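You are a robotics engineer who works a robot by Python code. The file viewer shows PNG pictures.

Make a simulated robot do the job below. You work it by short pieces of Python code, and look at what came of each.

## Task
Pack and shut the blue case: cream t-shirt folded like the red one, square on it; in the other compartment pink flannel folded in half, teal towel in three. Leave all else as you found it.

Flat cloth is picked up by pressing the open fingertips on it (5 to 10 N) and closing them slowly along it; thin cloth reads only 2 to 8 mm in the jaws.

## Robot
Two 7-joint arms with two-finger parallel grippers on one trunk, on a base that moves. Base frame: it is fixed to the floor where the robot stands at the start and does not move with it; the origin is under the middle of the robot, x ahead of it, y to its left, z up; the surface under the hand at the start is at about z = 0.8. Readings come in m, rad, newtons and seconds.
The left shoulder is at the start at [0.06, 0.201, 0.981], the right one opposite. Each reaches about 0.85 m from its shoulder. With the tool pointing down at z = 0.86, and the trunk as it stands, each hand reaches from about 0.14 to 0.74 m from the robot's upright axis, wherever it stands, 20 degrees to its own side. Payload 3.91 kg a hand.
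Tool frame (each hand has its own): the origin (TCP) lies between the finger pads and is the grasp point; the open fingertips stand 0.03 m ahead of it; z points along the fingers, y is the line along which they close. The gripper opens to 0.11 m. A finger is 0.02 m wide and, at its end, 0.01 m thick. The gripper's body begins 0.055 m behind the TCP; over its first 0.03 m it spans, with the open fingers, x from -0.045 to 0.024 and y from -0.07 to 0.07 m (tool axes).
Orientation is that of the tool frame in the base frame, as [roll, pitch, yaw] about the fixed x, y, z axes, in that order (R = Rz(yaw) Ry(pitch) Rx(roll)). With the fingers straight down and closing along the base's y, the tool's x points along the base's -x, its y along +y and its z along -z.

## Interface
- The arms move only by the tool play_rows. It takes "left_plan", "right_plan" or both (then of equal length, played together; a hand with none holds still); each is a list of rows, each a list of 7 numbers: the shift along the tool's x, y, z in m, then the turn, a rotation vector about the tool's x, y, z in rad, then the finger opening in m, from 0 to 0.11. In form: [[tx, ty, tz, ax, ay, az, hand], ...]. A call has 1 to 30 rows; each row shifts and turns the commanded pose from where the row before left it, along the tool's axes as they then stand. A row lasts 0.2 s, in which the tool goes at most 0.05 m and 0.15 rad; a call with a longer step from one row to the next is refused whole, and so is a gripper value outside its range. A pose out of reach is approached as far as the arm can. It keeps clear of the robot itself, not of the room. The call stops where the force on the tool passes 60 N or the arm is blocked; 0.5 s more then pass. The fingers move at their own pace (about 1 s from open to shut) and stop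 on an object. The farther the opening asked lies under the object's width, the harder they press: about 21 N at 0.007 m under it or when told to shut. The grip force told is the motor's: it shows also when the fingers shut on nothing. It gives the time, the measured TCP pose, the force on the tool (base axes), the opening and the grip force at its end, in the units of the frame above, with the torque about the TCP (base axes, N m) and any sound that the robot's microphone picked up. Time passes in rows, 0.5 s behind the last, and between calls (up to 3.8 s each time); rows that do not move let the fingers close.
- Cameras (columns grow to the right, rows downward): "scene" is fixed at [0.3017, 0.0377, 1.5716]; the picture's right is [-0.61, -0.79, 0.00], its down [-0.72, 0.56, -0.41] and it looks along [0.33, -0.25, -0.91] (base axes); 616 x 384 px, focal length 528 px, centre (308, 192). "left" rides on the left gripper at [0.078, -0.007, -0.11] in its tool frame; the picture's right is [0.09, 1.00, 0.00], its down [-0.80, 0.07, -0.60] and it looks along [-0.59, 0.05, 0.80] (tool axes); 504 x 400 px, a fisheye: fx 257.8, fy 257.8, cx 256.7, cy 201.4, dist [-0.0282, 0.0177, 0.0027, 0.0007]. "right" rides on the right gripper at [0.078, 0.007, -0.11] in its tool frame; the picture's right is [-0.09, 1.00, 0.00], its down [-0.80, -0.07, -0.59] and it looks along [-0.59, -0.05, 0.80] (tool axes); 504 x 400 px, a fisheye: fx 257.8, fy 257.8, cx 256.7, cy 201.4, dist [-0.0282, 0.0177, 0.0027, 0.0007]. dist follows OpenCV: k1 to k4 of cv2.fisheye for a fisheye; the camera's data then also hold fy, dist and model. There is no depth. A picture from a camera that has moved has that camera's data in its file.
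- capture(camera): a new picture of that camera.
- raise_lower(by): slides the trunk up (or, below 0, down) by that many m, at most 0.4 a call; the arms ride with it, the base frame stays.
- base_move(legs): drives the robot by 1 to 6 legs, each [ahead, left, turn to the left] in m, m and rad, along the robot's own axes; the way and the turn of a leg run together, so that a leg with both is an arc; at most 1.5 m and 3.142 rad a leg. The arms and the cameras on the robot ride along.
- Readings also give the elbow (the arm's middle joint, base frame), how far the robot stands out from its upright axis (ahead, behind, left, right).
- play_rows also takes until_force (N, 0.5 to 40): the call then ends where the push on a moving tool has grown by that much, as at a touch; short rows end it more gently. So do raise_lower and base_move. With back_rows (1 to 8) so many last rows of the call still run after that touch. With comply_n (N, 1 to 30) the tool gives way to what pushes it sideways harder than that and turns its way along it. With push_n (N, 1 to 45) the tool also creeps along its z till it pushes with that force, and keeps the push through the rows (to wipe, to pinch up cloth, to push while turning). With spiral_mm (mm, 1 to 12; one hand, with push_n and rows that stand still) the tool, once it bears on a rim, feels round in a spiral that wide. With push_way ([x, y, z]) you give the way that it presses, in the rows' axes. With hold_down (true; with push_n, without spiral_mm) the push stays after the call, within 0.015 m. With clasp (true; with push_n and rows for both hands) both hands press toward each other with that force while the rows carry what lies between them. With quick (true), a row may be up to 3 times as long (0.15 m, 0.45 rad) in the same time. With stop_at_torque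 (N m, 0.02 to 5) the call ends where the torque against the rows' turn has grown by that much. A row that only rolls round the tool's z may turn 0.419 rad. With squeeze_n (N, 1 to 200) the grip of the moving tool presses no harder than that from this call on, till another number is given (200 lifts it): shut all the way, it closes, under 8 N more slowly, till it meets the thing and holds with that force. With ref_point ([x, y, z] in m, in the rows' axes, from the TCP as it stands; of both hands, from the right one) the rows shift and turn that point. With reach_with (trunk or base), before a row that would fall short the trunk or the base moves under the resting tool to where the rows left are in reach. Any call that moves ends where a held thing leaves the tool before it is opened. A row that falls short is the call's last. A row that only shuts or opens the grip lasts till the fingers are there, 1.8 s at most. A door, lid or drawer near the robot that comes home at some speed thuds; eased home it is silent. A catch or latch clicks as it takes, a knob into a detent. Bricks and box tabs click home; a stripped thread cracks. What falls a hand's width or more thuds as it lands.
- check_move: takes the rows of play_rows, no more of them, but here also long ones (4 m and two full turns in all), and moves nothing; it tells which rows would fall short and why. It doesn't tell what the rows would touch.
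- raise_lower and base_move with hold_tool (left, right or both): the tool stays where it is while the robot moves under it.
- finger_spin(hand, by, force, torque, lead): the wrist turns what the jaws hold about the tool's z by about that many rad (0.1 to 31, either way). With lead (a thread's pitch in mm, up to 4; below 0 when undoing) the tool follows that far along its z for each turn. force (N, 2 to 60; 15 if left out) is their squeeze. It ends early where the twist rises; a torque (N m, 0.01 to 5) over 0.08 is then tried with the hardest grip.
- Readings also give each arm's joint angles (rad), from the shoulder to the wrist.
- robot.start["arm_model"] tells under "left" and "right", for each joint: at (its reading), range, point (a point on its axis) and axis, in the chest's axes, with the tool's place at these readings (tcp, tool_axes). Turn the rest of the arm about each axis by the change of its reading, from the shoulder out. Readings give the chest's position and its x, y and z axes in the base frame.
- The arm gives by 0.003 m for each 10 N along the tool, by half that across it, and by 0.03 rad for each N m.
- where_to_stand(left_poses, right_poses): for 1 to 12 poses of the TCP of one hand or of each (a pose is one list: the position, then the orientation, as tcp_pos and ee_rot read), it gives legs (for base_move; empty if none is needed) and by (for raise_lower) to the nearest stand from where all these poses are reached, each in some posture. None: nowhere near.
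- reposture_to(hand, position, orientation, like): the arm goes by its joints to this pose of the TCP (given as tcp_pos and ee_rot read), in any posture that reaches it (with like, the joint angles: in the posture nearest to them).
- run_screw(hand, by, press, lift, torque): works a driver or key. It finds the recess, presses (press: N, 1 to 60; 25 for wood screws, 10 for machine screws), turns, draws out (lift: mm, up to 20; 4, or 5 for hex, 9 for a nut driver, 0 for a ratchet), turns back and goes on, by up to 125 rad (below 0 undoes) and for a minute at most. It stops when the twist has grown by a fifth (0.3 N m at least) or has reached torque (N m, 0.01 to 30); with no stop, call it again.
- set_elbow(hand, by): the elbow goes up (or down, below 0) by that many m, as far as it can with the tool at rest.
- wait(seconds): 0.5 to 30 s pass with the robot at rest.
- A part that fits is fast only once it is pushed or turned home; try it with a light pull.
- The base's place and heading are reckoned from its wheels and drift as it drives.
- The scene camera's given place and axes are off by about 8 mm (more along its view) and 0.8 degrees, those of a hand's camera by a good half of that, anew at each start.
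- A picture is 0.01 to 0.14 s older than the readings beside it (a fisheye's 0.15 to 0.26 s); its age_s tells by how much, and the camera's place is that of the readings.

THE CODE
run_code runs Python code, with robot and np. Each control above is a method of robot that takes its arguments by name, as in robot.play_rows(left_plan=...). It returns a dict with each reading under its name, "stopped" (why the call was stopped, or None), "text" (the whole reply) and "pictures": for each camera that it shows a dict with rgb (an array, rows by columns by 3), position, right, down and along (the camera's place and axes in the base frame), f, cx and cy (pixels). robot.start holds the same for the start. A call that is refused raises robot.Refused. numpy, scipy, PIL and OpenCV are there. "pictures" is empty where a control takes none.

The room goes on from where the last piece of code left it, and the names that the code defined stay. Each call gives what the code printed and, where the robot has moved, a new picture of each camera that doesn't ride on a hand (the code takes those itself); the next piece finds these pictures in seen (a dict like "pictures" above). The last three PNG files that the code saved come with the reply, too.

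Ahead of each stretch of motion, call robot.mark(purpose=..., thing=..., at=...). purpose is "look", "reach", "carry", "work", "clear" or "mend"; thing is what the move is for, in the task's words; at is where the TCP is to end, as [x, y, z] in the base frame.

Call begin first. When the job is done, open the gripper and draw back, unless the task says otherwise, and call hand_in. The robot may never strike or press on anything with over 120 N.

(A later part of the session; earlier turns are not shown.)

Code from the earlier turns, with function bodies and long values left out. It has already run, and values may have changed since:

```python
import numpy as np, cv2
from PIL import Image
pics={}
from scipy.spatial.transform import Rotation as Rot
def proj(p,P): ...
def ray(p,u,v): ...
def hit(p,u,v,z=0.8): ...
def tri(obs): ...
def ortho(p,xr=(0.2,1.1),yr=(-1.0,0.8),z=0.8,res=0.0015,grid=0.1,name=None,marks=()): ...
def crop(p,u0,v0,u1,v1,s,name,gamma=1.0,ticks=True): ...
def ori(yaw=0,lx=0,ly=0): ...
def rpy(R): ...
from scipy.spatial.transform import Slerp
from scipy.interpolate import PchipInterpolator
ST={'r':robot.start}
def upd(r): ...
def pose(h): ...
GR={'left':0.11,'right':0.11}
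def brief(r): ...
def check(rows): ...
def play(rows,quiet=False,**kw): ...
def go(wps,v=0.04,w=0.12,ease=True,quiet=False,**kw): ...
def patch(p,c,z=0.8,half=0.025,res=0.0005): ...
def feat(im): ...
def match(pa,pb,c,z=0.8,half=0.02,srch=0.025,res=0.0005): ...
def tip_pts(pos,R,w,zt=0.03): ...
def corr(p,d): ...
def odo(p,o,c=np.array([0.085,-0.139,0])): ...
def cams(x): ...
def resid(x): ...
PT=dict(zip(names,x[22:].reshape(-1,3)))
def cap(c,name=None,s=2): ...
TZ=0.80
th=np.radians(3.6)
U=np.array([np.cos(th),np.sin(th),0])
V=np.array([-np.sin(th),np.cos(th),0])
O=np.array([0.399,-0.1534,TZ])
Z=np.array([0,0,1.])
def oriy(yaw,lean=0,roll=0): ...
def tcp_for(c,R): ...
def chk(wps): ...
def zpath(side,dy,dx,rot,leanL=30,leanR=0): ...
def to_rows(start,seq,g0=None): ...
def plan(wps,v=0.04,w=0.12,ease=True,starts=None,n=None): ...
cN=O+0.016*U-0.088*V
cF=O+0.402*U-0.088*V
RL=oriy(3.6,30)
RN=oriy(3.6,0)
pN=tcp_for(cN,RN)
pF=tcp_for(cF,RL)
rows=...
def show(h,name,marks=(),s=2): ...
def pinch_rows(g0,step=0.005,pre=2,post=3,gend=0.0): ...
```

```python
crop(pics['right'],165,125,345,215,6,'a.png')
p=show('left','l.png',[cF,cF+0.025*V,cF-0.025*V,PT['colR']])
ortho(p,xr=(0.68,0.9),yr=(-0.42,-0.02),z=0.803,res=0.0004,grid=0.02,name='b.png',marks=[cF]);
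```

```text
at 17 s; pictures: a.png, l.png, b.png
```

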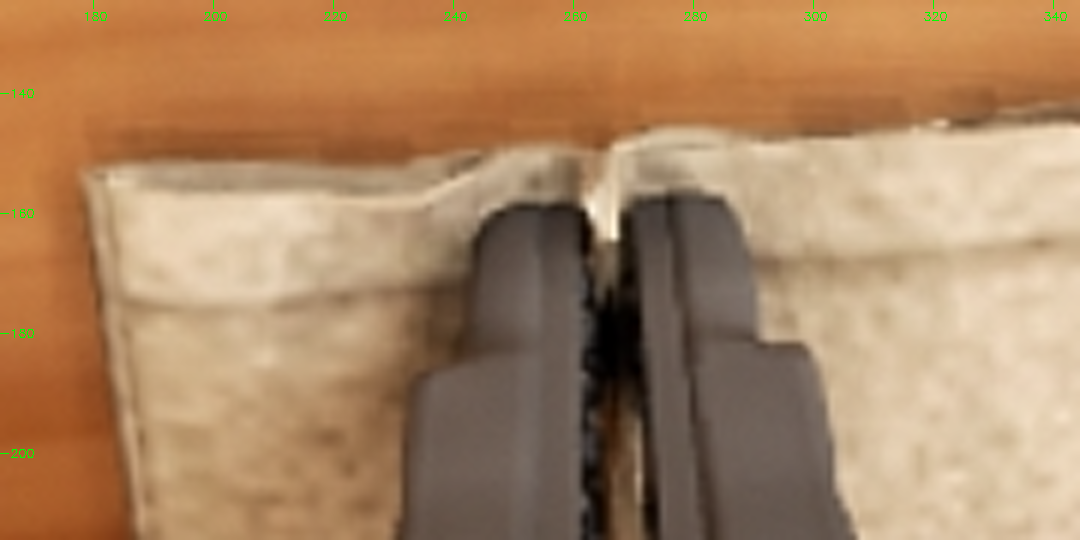

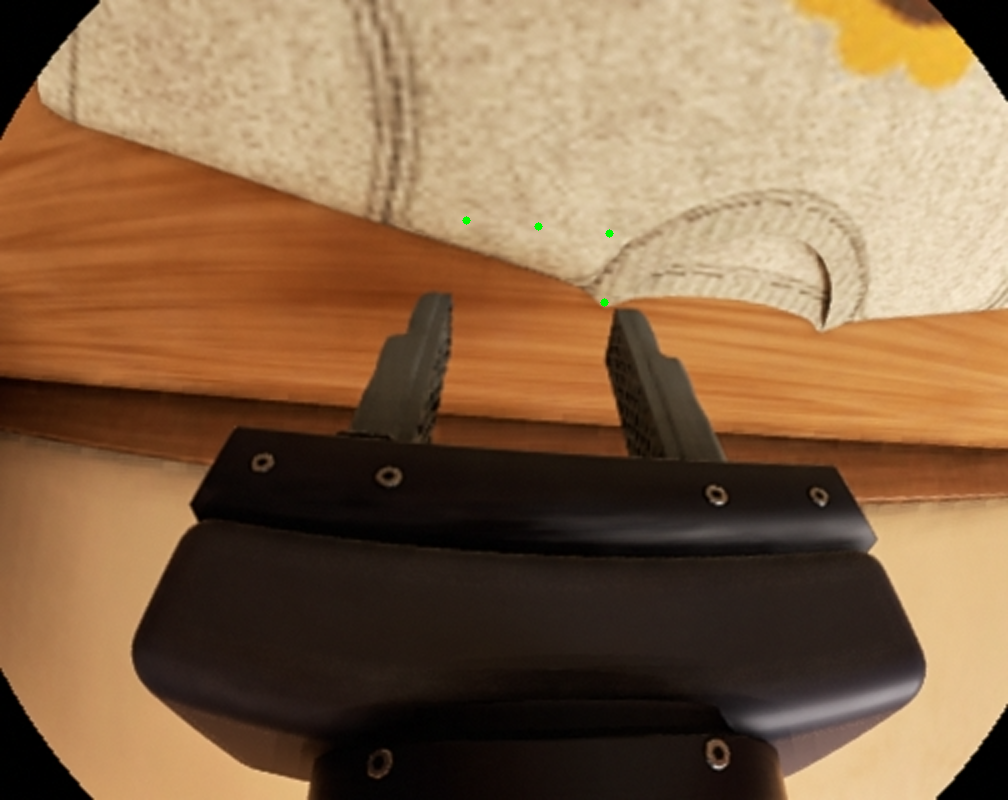

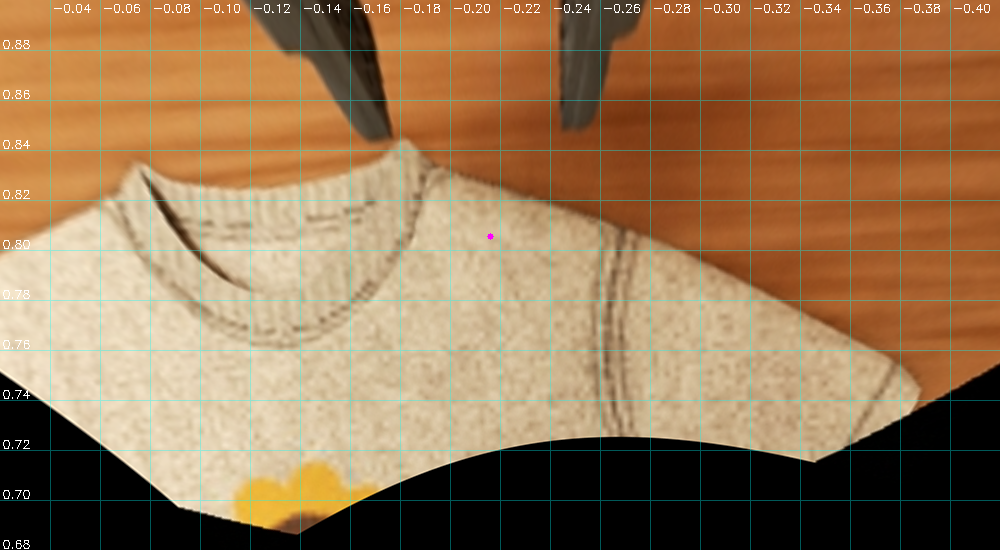

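```python
cF=np.array([0.803,-0.215,0.803]); pF=tcp_for(cF,RL)
robot.mark(purpose='reach',thing='cream t-shirt',at=pF.tolist())
r=go({'left':[(pF-0.008*Z,RL,0.05)]},v=0.006,ease=False,until_force=3)
def downway(R): return (R.T@np.array([0,0,-1.])).tolist()
r=play({'left':pinch_rows(0.05,pre=1,post=2)},push_n=7,push_way=downway(RL))
show('left','l.png'); show('right','r.png');
```

```text
t 19.3 stopped stopped in row 7 (left hand): the force on the tool changed by as much as was asked; the commanded pose now lies on the row's line, as far along as the tool got base [0.0853, -0.1392, 0.003] chestz 0.9808
  left [ 0.7966 -0.2173  0.8339] z [ 0.5   0.03 -0.87] y [-0.06  1.   -0.  ] F [0.6, 1.3, 1.8] w 0.0501 gf 0.3 q [-0.56  1.39 -0.3   0.64 -0.37  0.86  0.72]
  right [ 0.4211 -0.2392  0.8332] z [-0.    0.01 -1.  ] y [-0.07  1.    0.01] F [1.0, 0.8, 1.6] w 0.0034 gf 21.0 q [-0.25  0.48  0.16  2.21 -0.62  0.7   0.86]
  > left joints allow a turn about the tool's z of: [3.84, -2.443]
  > stopped in row 7 (left hand): the force on the tool changed by as much as was asked; the commanded pose now lies on the row's line, as far along as the tool got
t 28.7 stopped None base [0.0853, -0.1392, 0.003] chestz 0.9809
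  left [ 0.7967 -0.2179  0.8329] z [ 0.51  0.03 -0.86] y [-0.06  1.   -0.  ] F [0.7, -0.3, 7.0] w 0.0051 gf 5.4 q [-0.57  1.39 -0.3   0.65 -0.37  0.85  0.73]
  right [ 0.4209 -0.2392  0.8333] z [-0.    0.01 -1.  ] y [-0.07  1.    0.01] F [1.1, 0.5, 1.8] w 0.0037 gf 21.2 q [-0.25  0.48  0.16  2.21 -0.63  0.7   0.86]
  > left_mean force: [-0.09, 0.34, 6.66]
  > right_mean force: [0.32, -0.1, 1.62]
  > left joints allow a turn about the tool's z of: [3.84, -2.443]
at 29 s; pictures: scene, l.png, r.png
```

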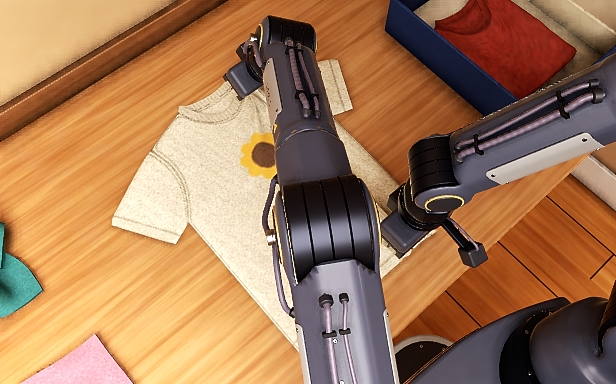

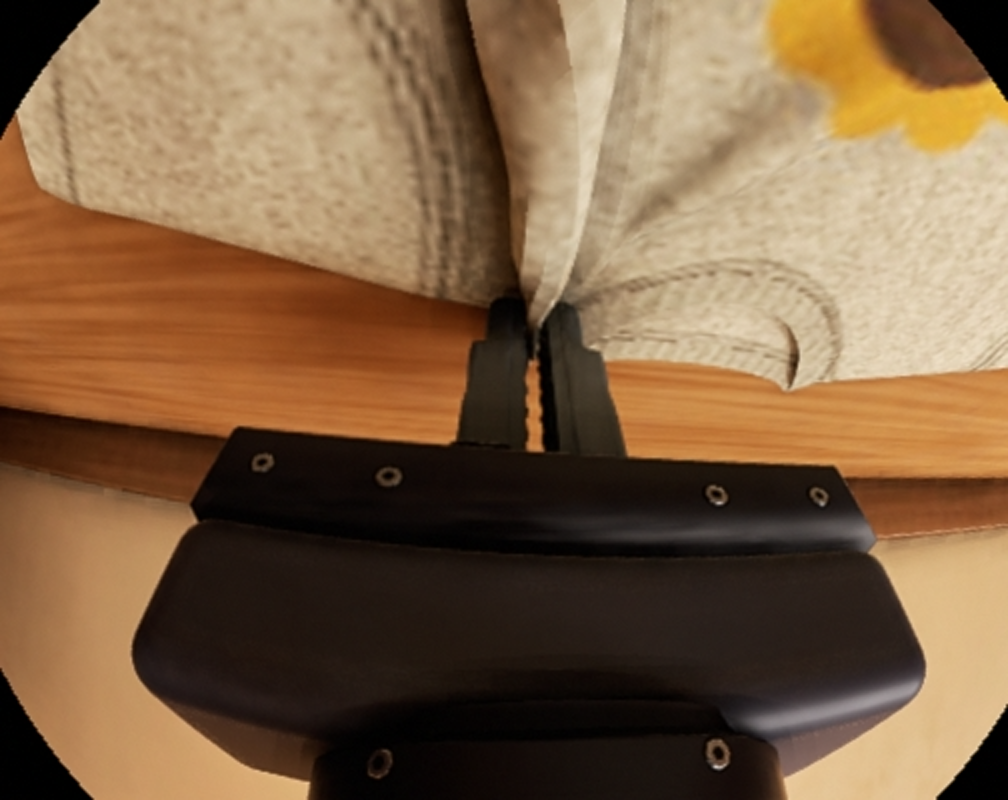

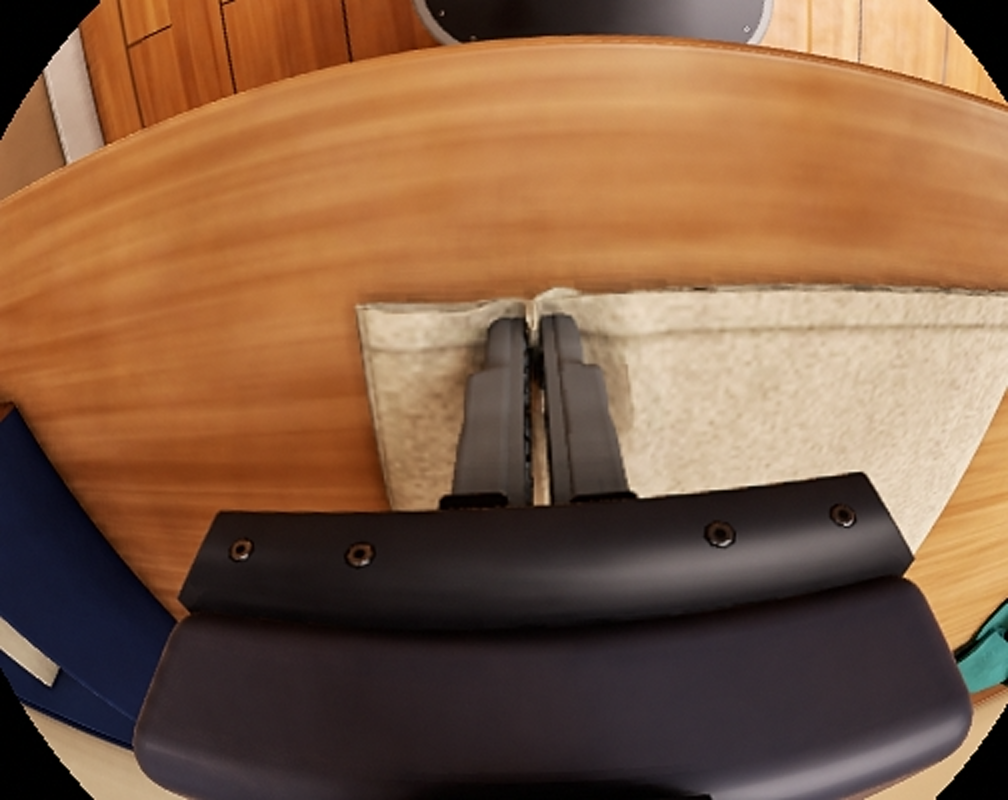

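```python
r=robot.capture(camera='scene'); print(r['text'][:600])
robot.mark(purpose='work',thing='cream t-shirt',at=[0.421,-0.239,0.983])
r=upd(robot.raise_lower(by=0.15)); brief(r)
show('left','l.png'); show('right','r.png');
```

```text
taken
t 31.2 stopped None base [0.0853, -0.1392, 0.003] chestz 1.1303
  left [ 0.7957 -0.2165  0.9781] z [ 0.5   0.03 -0.87] y [-0.06  1.   -0.  ] F [-0.9, 1.1, 0.9] w 0.0046 gf 4.2 q [-0.57  1.39 -0.3   0.65 -0.36  0.84  0.73]
  right [ 0.4204 -0.241   0.9817] z [-0.    0.01 -1.  ] y [-0.07  1.    0.01] F [0.8, -0.7, -0.6] w 0.0037 gf 21.3 q [-0.26  0.48  0.15  2.21 -0.62  0.7   0.86]
at 32 s; pictures: scene, l.png, r.png
```

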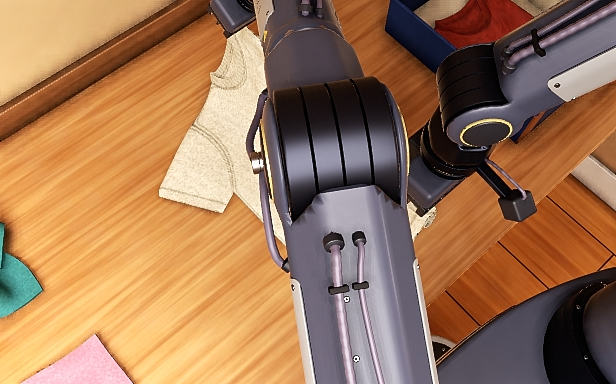

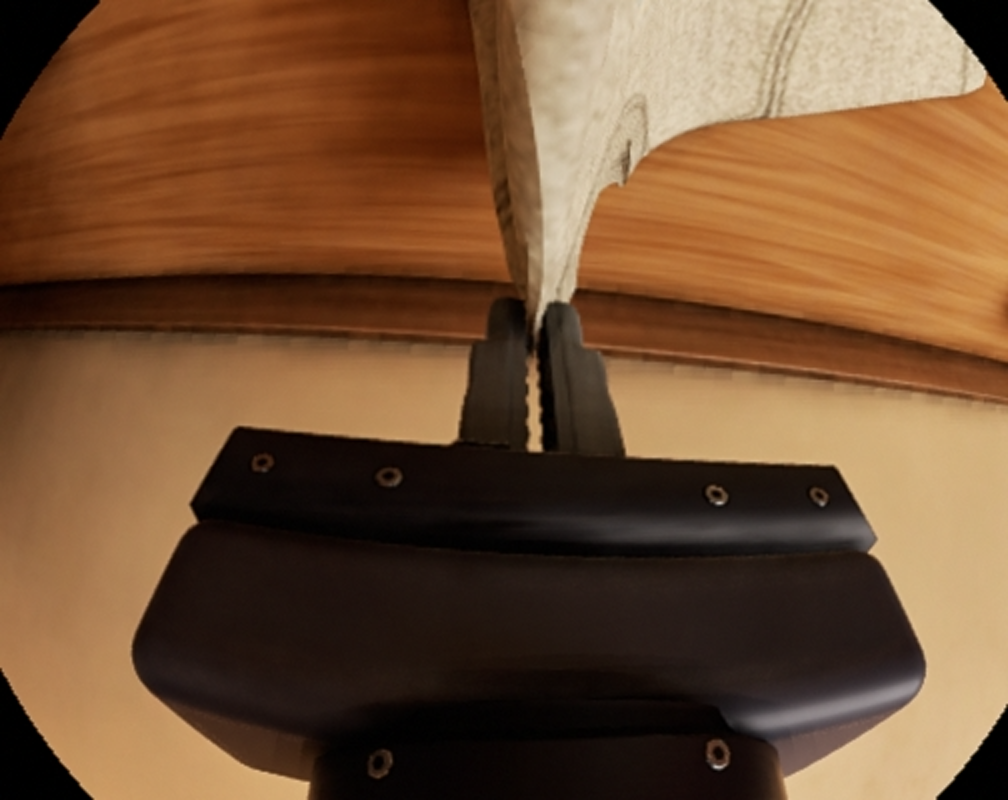

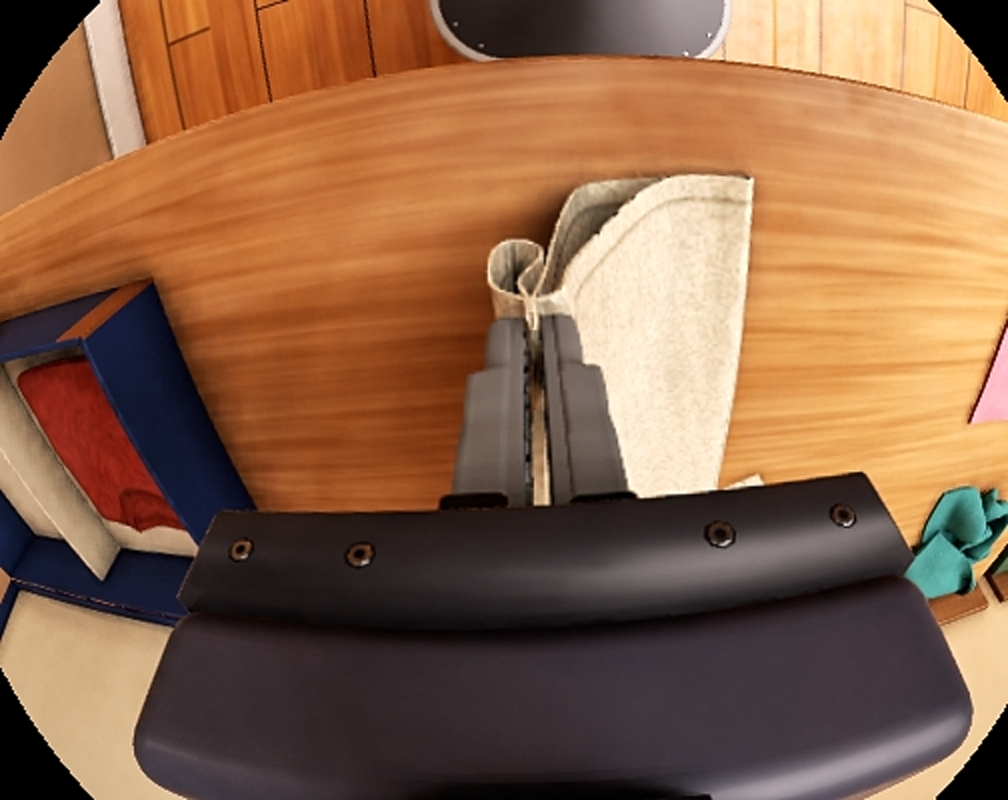

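```python
offL=np.array([0.01,0,0.03]); offR=np.array([0,0,0.03])
def gp(h,off):
    p,R=pose(h); return p+R@off
gL=gp('left',offL); gR=gp('right',offR); SEP=np.linalg.norm((gL-gR)[:2])+0.001; print(gL,gR,SEP)
def two(mid,theta,z,roll=0,leanL=30,leanR=0,sep=None,g=0.0):
    a=np.radians(theta); u=np.array([np.cos(a),np.sin(a),0]); sep=sep or SEP
    m=np.array([mid[0],mid[1],z])
    Rr_=Rot.from_rotvec(u*np.radians(roll)).as_matrix()
    RL=Rr_@oriy(theta,leanL); RR=Rr_@oriy(theta,leanR)
    return (m+u*sep/2-RL@offL,RL,g),(m-u*sep/2-RR@offR,RR,g)
def W(lst): return {'left':[a for a,b in lst],'right':[b for a,b in lst]}
TH=92.8
seq=[two((0.60,-0.21),15,1.03),two((0.59,-0.18),45,1.12),two((0.585,-0.15),72,1.15),two((0.58,-0.14),TH,1.15)]
rest=[two((0.50,-0.144),TH,1.06),two((0.40,-0.149),TH,0.95),two((0.50,-0.144),TH,0.90,15),two((0.57,-0.14),TH,0.815,35)]
chk(W(seq+rest))
rows=plan(W(seq),v=0.03,w=0.09); check(rows)
print(rest[-1][0][1][:,2],rest[-1][1][1][:,2])
```

```text
[ 0.80201179 -0.21615229  0.94711548] [ 0.42029666 -0.24080886  0.95170079] 0.38351063348333014
every row is in reach
check(22 rows): every row is in reach
[-0.52056362  0.47513784 -0.70940648] [-0.57289166 -0.02801908 -0.81915204]
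at 32 s; pictures: scene
```

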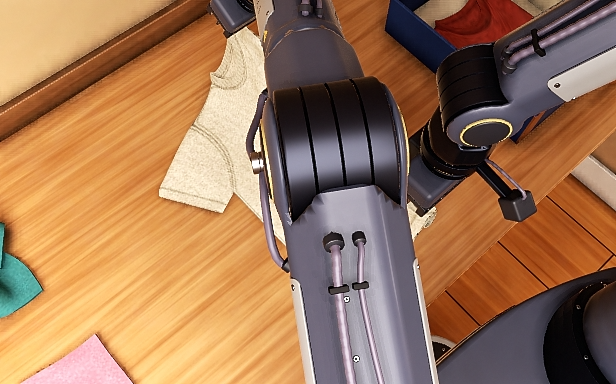

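```python
robot.mark(purpose='work',thing='cream t-shirt',at=seq[-1][1][0].tolist())
r=play(rows)
show('left','l.png'); show('right','r.png');
```

```text
t 37.2 stopped None base [0.0853, -0.1392, 0.003] chestz 1.1303
  left [0.5709 0.0439 1.1819] z [-0.03  0.5  -0.86] y [-1.   -0.05  0.  ] F [-0.6, 0.2, -1.1] w 0.0045 gf 4.2 q [-0.95  0.7  -0.86  1.39 -0.35  1.46  1.86]
  right [ 0.5876 -0.331   1.1805] z [ 0.  0. -1.] y [-1.   -0.05 -0.  ] F [-0.4, 0.2, 0.2] w 0.0037 gf 20.7 q [ 0.    0.45  0.32  1.36 -0.48  1.47 -1.25]
  > left joints allow a turn about the tool's z of: [5.236, -2.094]
  > right joints allow a turn about the tool's z of: [4.538, -1.92]
at 38 s; pictures: scene, l.png, r.png
```

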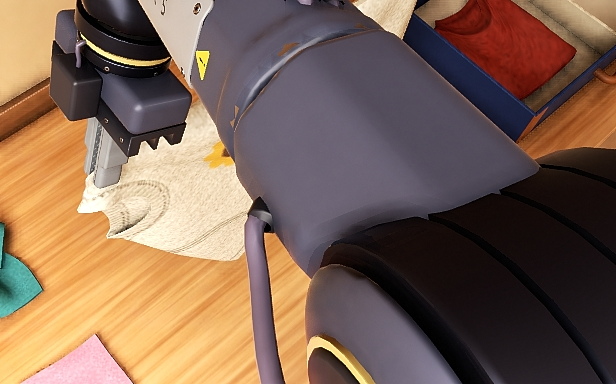

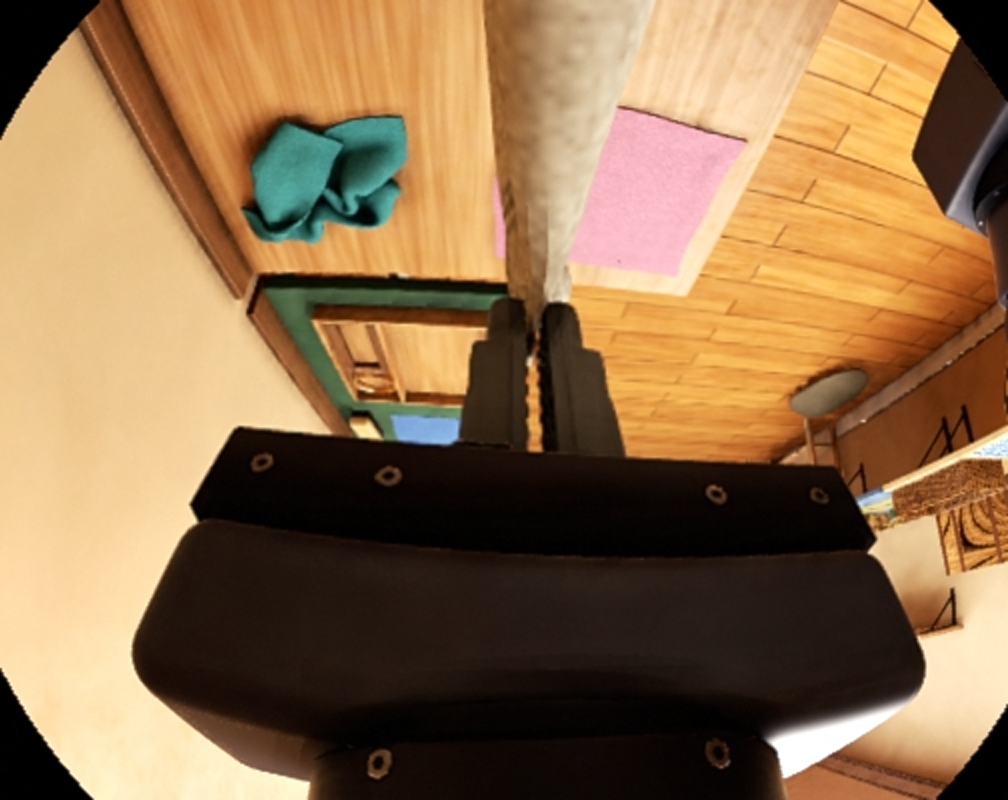

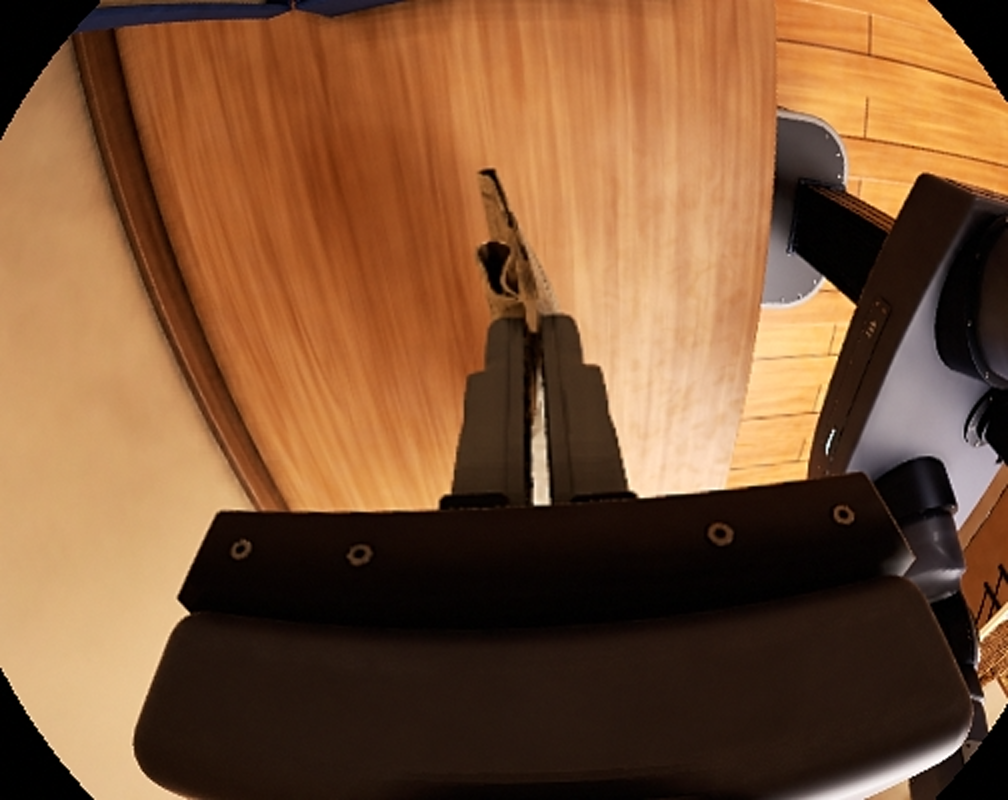

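```python
picTowel1=pics['left']
seq=[two((0.56,-0.141),TH,1.12),two((0.475,-0.145),TH,1.04),two((0.39,-0.149),TH,0.96)]
rows=plan(W(seq),v=0.022,w=0.09); check(rows)
robot.mark(purpose='work',thing='cream t-shirt',at=seq[-1][1][0].tolist())
r=play(rows)
show('left','l.png'); show('right','r.png');
```

```text
check(15 rows): every row is in reach
t 41.2 stopped None base [0.0853, -0.1392, 0.003] chestz 1.1308
  left [0.3816 0.0356 0.9904] z [-0.02  0.5  -0.87] y [-1.   -0.05 -0.  ] F [0.5, -0.5, -0.9] w 0.0045 gf 3.8 q [-1.22  0.75 -0.83  2.27 -0.34  0.78  2.34]
  right [ 0.3986 -0.3402  0.9902] z [-0. -0. -1.] y [-1.   -0.05  0.  ] F [-1.3, 0.3, -0.4] w 0.0037 gf 21.1 q [ 0.11  0.26  0.22  2.33 -0.66  0.71 -0.98]
  > left joints allow a turn about the tool's z of: [6.109, -1.745]
  > right joints allow a turn about the tool's z of: [5.411, -2.443]
at 42 s; pictures: scene, l.png, r.png
```

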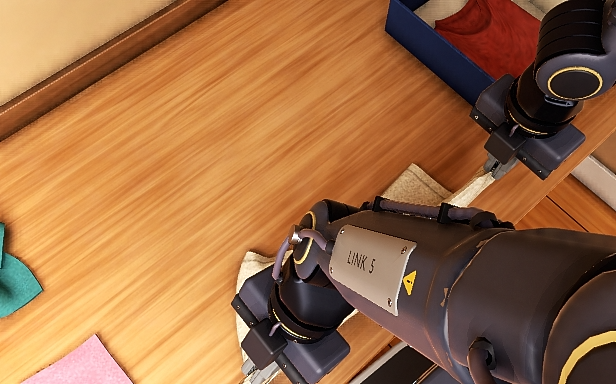

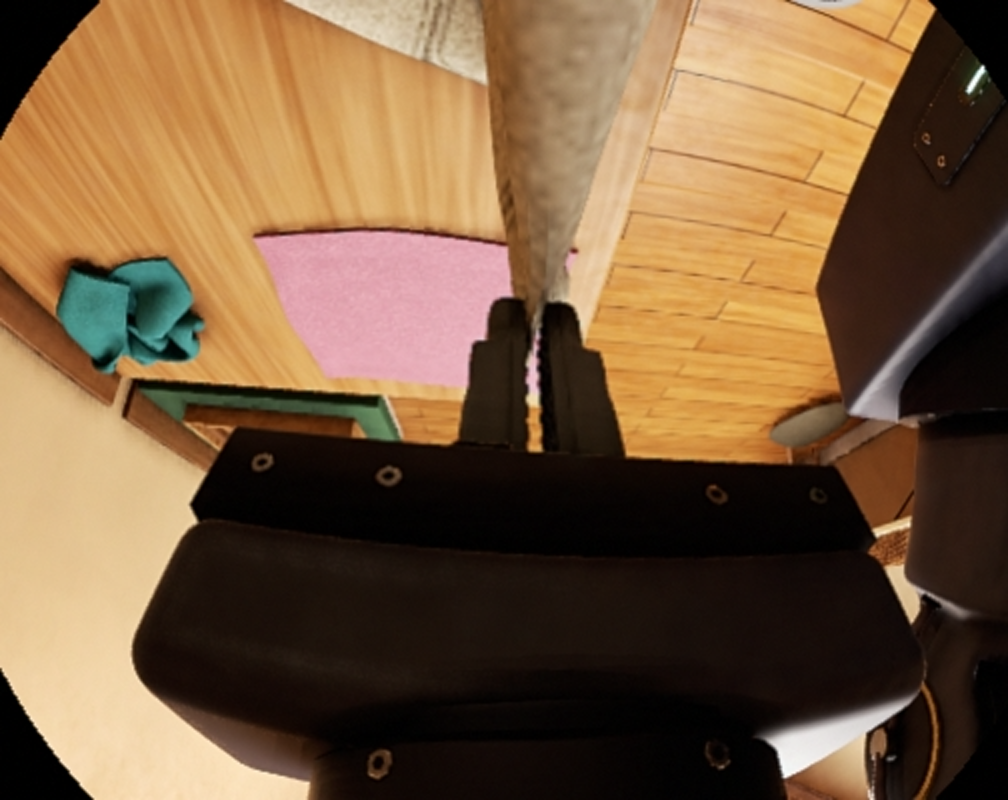

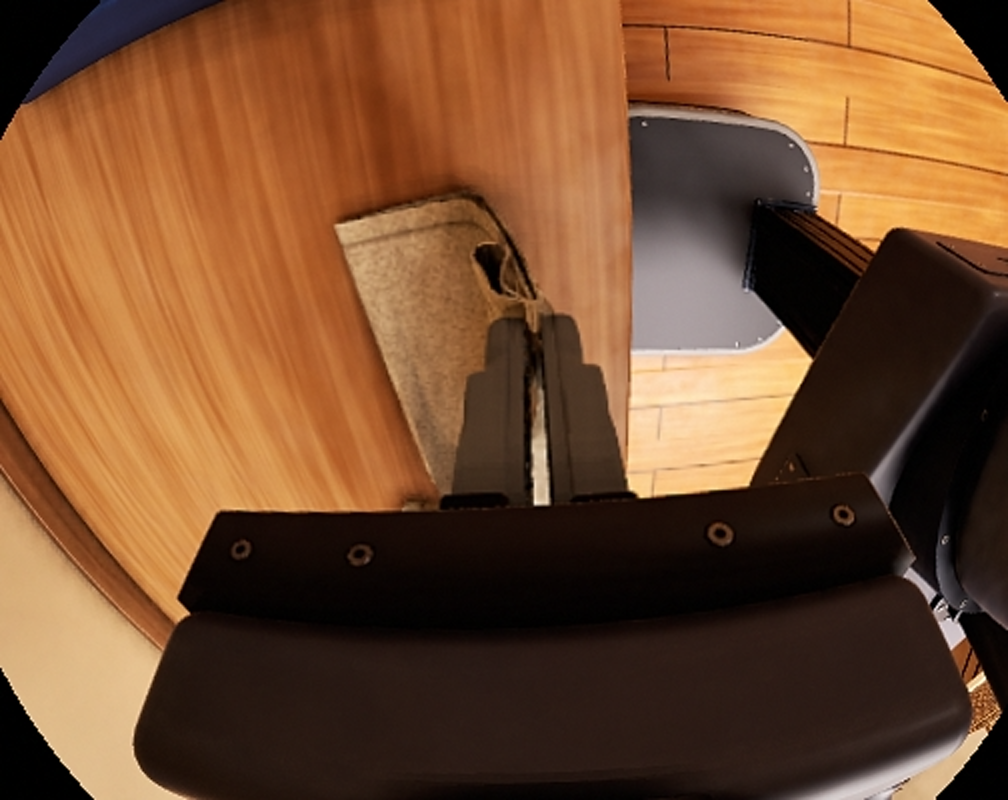

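```python
picTowel2=pics['left']
pS=cap('scene')
print('hem corner',hit(pics['right'],167.5,111.5,0.803),hit(pS,413,163,0.803))
print('armpit/cuff',hit(pics['right'],208,252,0.803),hit(pics['right'],201,251,0.803),'sleeve tip',hit(pS,247,251,0.803))
print('shoulder seam',hit(pics['left'],214,31,0.803),hit(pics['left'],143,1,0.803))
ortho(pS,xr=(0.3,0.7),yr=(-0.42,0.2),z=0.803,res=0.0006,grid=0.05,name='a.png')
ortho(pics['right'],xr=(0.3,0.7),yr=(-0.42,0.2),z=0.803,res=0.0006,grid=0.05,name='b.png')
ortho(pics['left'],xr=(0.3,0.7),yr=(-0.42,0.2),z=0.803,res=0.0006,grid=0.05,name='c.png');
```

```text
hem corner [ 0.51134413 -0.34174689  0.803     ] [ 0.51320405 -0.34086749  0.803     ]
armpit/cuff [ 0.49559238 -0.09990035  0.803     ] [ 0.50745748 -0.10234737  0.803     ] sleeve tip [ 0.55338835 -0.04061667  0.803     ]
shoulder seam [0.44025263 0.05092173 0.803     ] [0.51363143 0.01292404 0.803     ]
at 42 s; pictures: a.png, b.png, c.png
```

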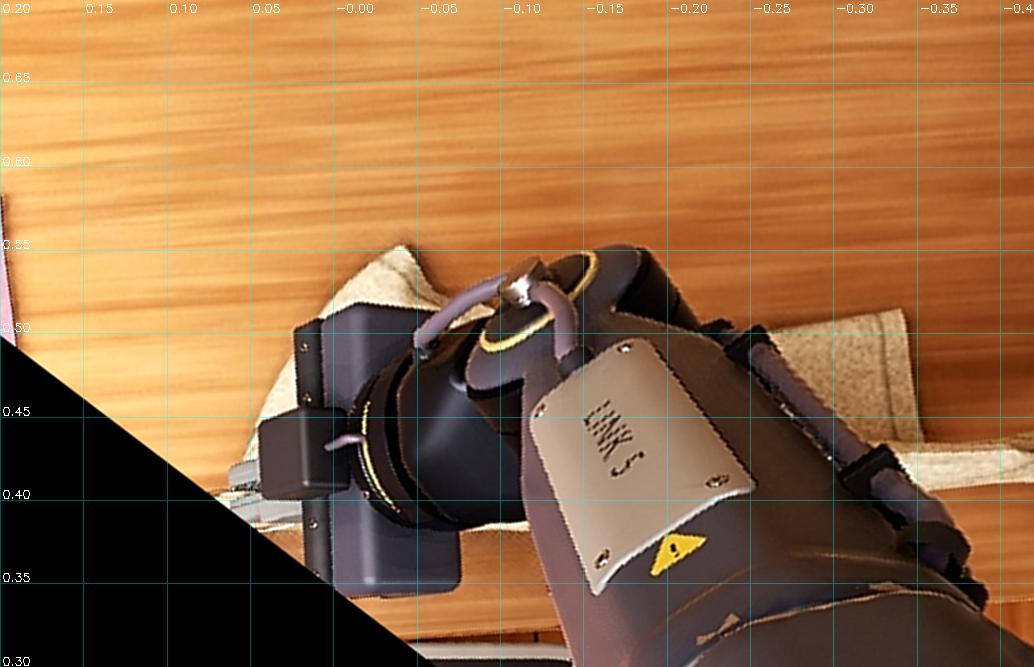

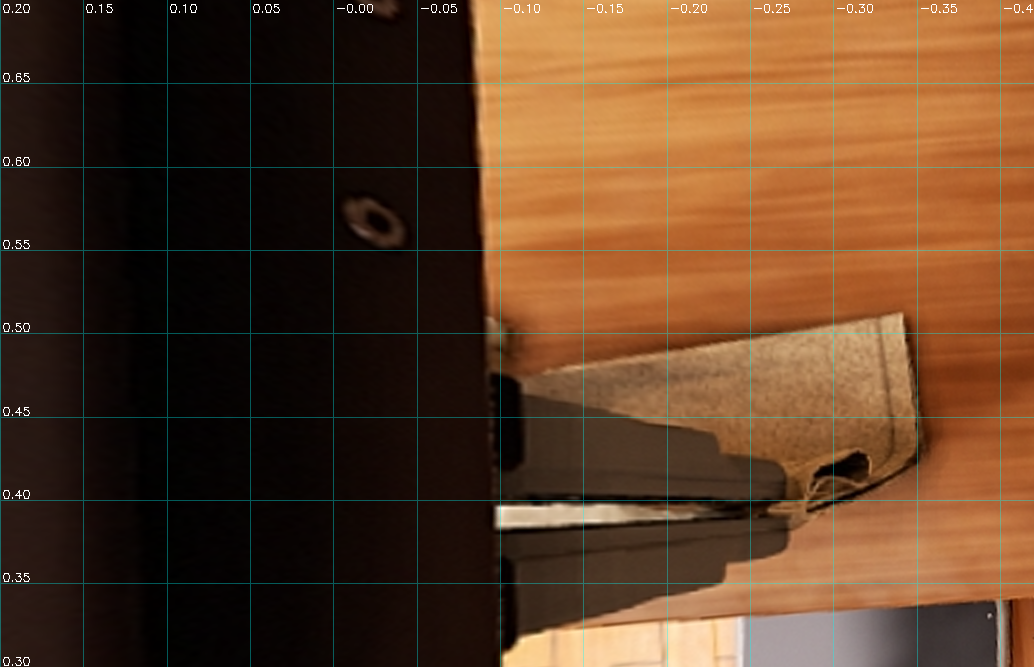

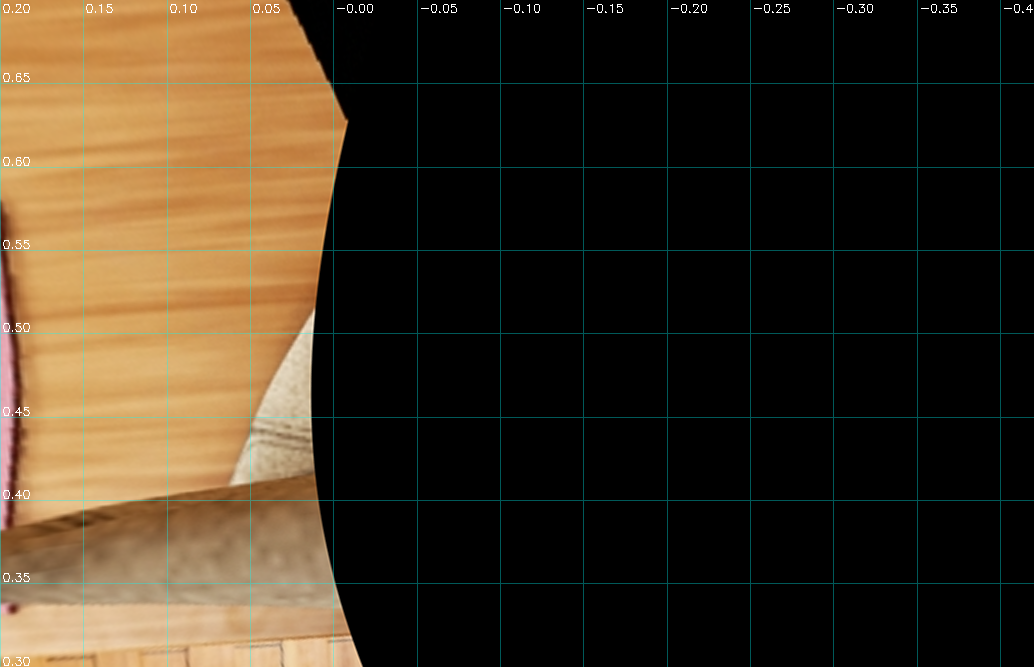

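```python
TH2=97.4
seq=[two((0.42,-0.143),94.5,0.953,6),two((0.48,-0.135),96.5,0.905,22),two((0.532,-0.128),TH2,0.858,35),two((0.57,-0.123),TH2,0.819,36)]
rows=plan(W(seq),v=0.018,w=0.07); check(rows)
robot.mark(purpose='work',thing='cream t-shirt',at=seq[-1][1][0].tolist())
r=play(rows)
show('left','l.png'); show('right','r.png');
```

```text
check(17 rows): every row is in reach
t 46.0 stopped None base [0.0853, -0.1392, 0.003] chestz 1.1307
  left [0.5629 0.0643 0.8436] z [-0.57  0.42 -0.7 ] y [-0.8  -0.1   0.59] F [-0.4, -0.1, -0.1] w 0.0044 gf 4.1 q [-0.34  1.42 -0.55  1.09 -0.15  1.45  1.74]
  right [ 0.6138 -0.3119  0.845 ] z [-0.58 -0.07 -0.81] y [-0.81 -0.1   0.58] F [-0.4, -0.1, -0.7] w 0.0037 gf 21.3 q [ 0.08  1.39  0.19  0.83 -0.52  1.62 -1.4 ]
  > left joints allow a turn about the tool's z of: [5.236, -1.745]
  > right joints allow a turn about the tool's z of: [4.887, -1.745]
at 46 s; pictures: scene, l.png, r.png
```

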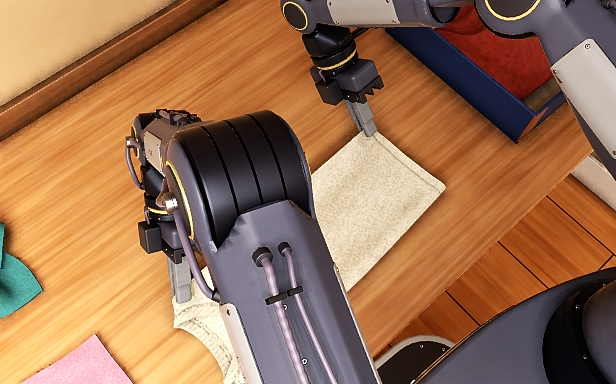

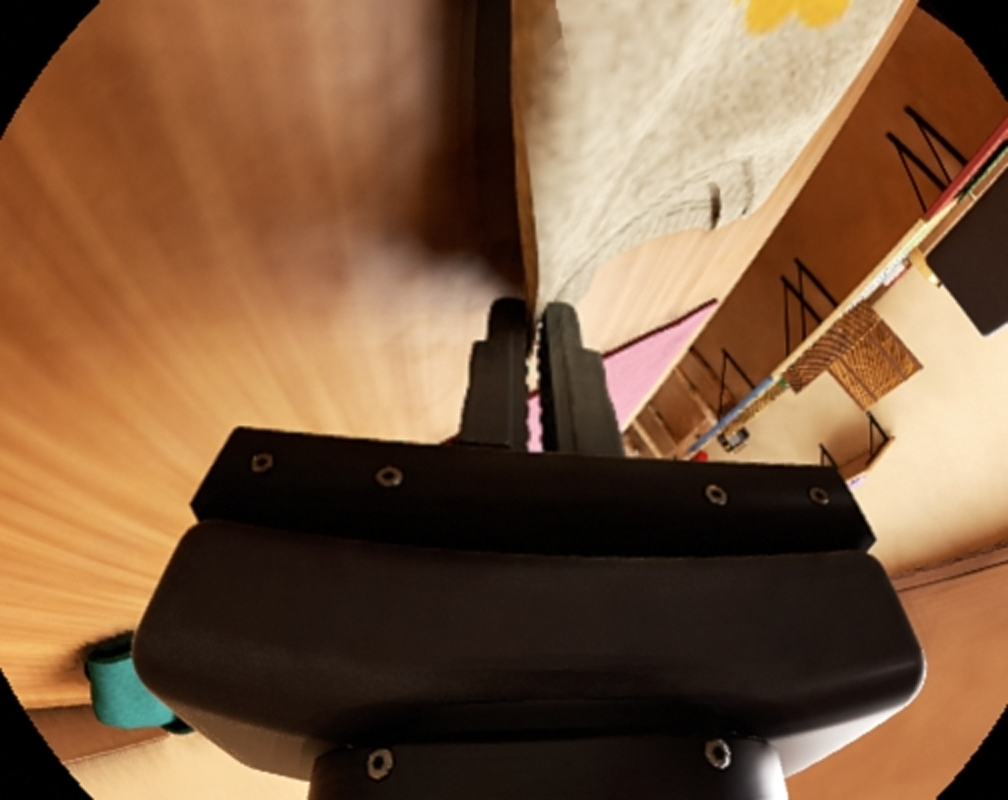

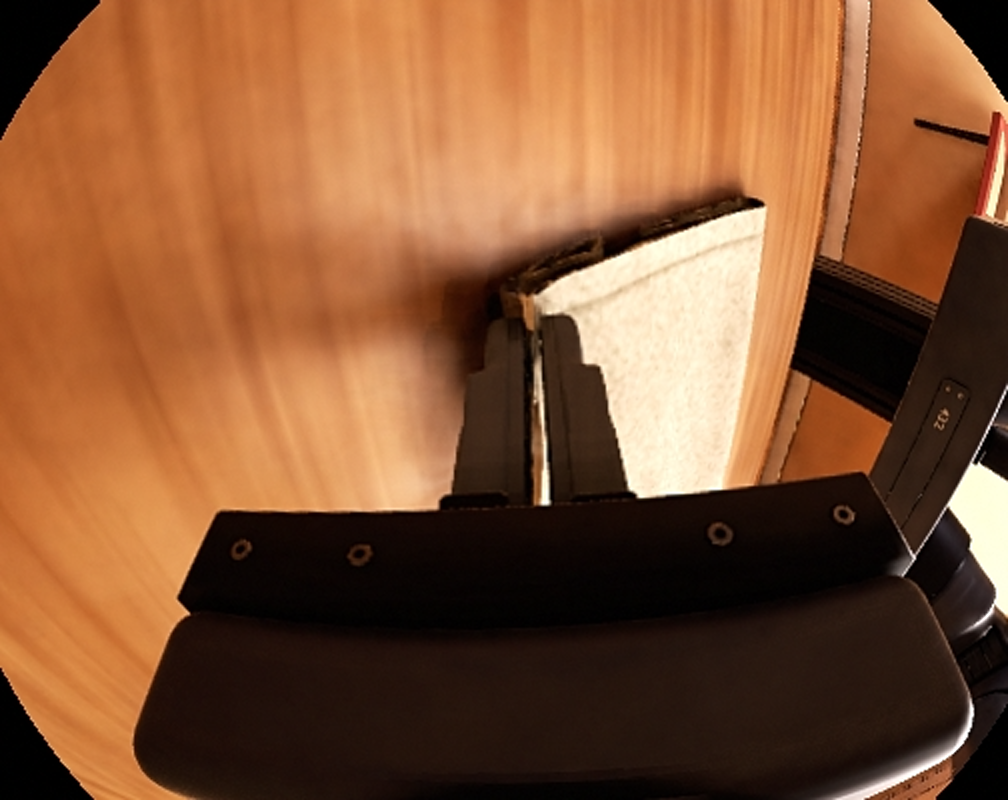

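```python
pS=cap('scene')
crop(pics['right'],235,80,405,170,6,'b.png',0.5)
ortho(pS,xr=(0.3,0.7),yr=(-0.42,0.2),z=0.812,res=0.0006,grid=0.05,name='a.png',marks=[gp('left',offL),gp('right',offR)])
print(gp('left',offL),gp('right',offR))
for uv in [(382.5,103),(372,101),(320,117),(300,120)]: print(uv,hit(pics['right'],*uv,0.812),hit(pics['right'],*uv,0.803))
crop(pics['left'],240,0,480,170,4,'c.png',0.9)
```

```text
[0.54404383 0.06804929 0.81849248] [ 0.59649363 -0.3140992   0.82059399]
(382.5, 103) [ 0.45268815 -0.35002801  0.812     ] [ 0.43498536 -0.34753774  0.803     ]
(372, 101) [ 0.47403888 -0.35207081  0.812     ] [ 0.45799142 -0.34973892  0.803     ]
(320, 117) [ 0.54403629 -0.34163314  0.812     ] [ 0.53341581 -0.338492    0.803     ]
(300, 120) [ 0.56371804 -0.34130451  0.812     ] [ 0.5546235 -0.3381379  0.803    ]
at 46 s; pictures: b.png, a.png, c.png
```

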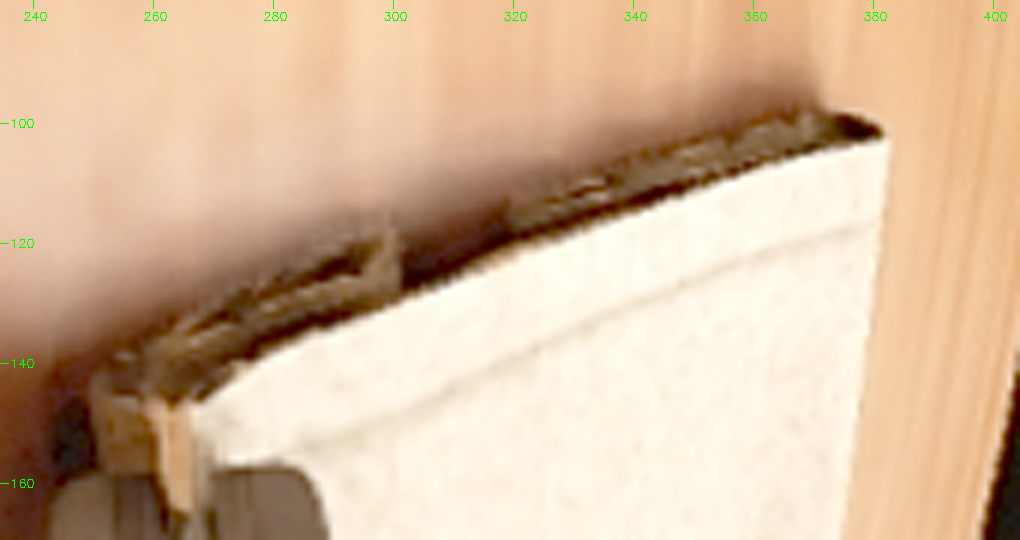

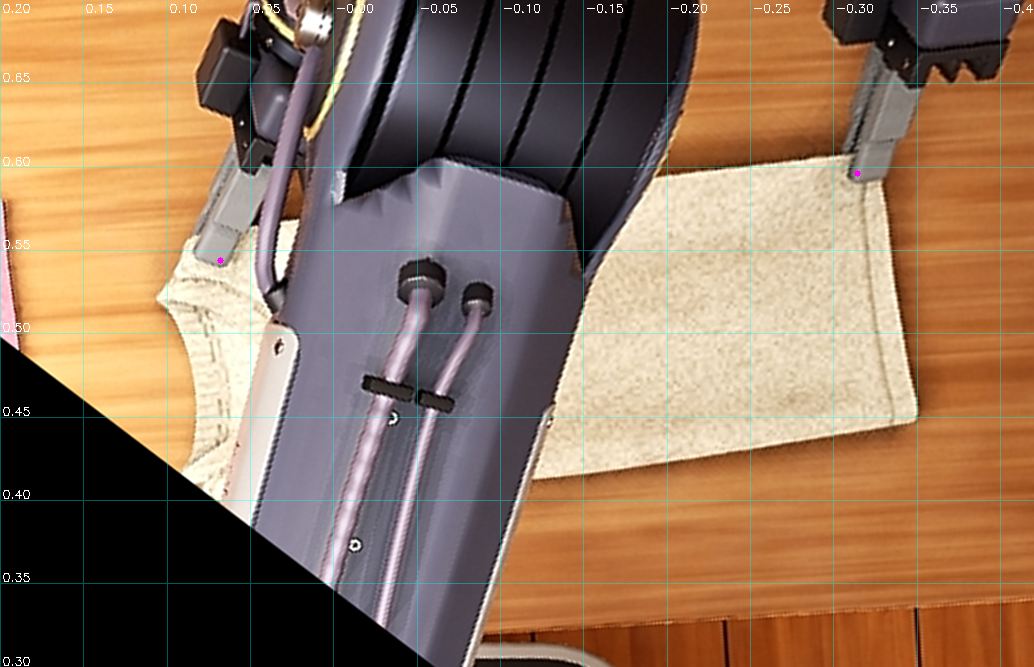

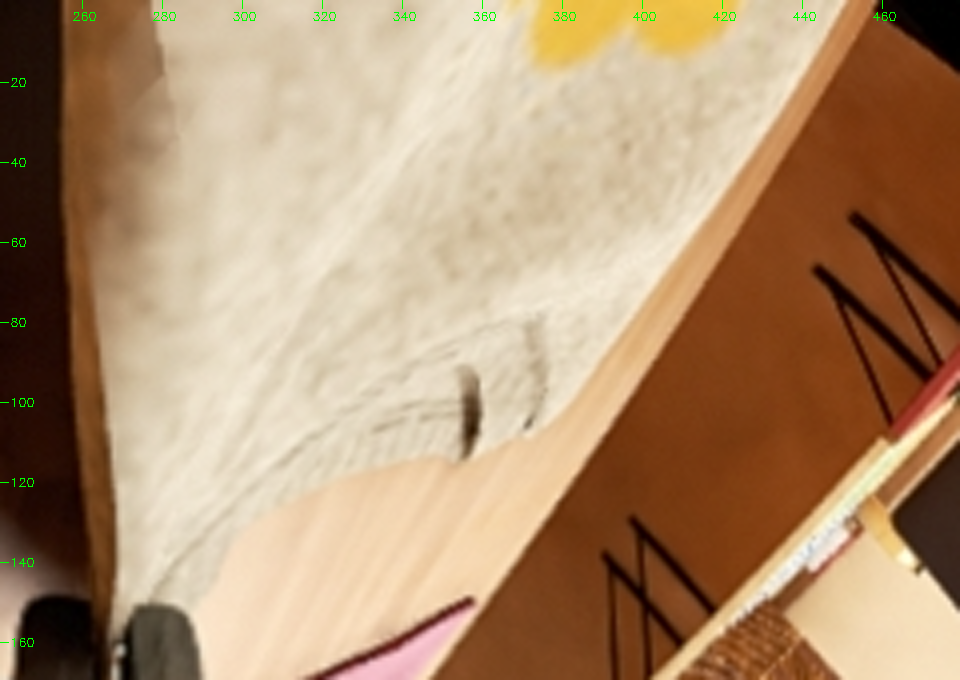

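```python
pL,RL=pose('left'); pR,RR=pose('right')
robot.mark(purpose='clear',thing='cream t-shirt',at=(pR-0.05*RR[:,2]).tolist())
GR['left']=0.004;GR['right']=0.004
rows=plan({'left':[(pL+0.002*Z,RL,0.028),(pL-0.015*RL[:,2]+0.002*Z,RL,0.03),(pL-0.05*RL[:,2]+0.01*Z,RL,0.034)],'right':[(pR+0.002*Z,RR,0.028),(pR-0.015*RR[:,2]+0.002*Z,RR,0.03),(pR-0.05*RR[:,2]+0.01*Z,RR,0.034)]},v=0.015,ease=False)
rows={h:[[0,0,0,0,0,0,0.02],[0,0,0,0,0,0,0.028]]+[r_[:6]+[max(r_[6],0.028)] for r_ in v] for h,v in rows.items()}
r=play(rows)
show('left','l.png'); show('right','r.png');
```

```text
t 48.6 stopped None base [0.0853, -0.1392, 0.003] chestz 1.1307
  left [0.5924 0.0419 0.8899] z [-0.57  0.43 -0.7 ] y [-0.8  -0.1   0.59] F [-0.3, 0.7, 0.9] w 0.0345 gf 0.1 q [-0.37  1.4  -0.55  0.96 -0.14  1.62  1.72]
  right [ 0.6417 -0.3068  0.8963] z [-0.58 -0.07 -0.81] y [-0.8  -0.1   0.59] F [-1.0, -0.5, 0.2] w 0.0365 gf 0.1 q [ 0.03  1.4   0.19  0.65 -0.51  1.79 -1.44]
  > left joints allow a turn about the tool's z of: [5.061, -1.745]
  > right joints allow a turn about the tool's z of: [4.712, -1.571]
at 49 s; pictures: scene, l.png, r.png
```

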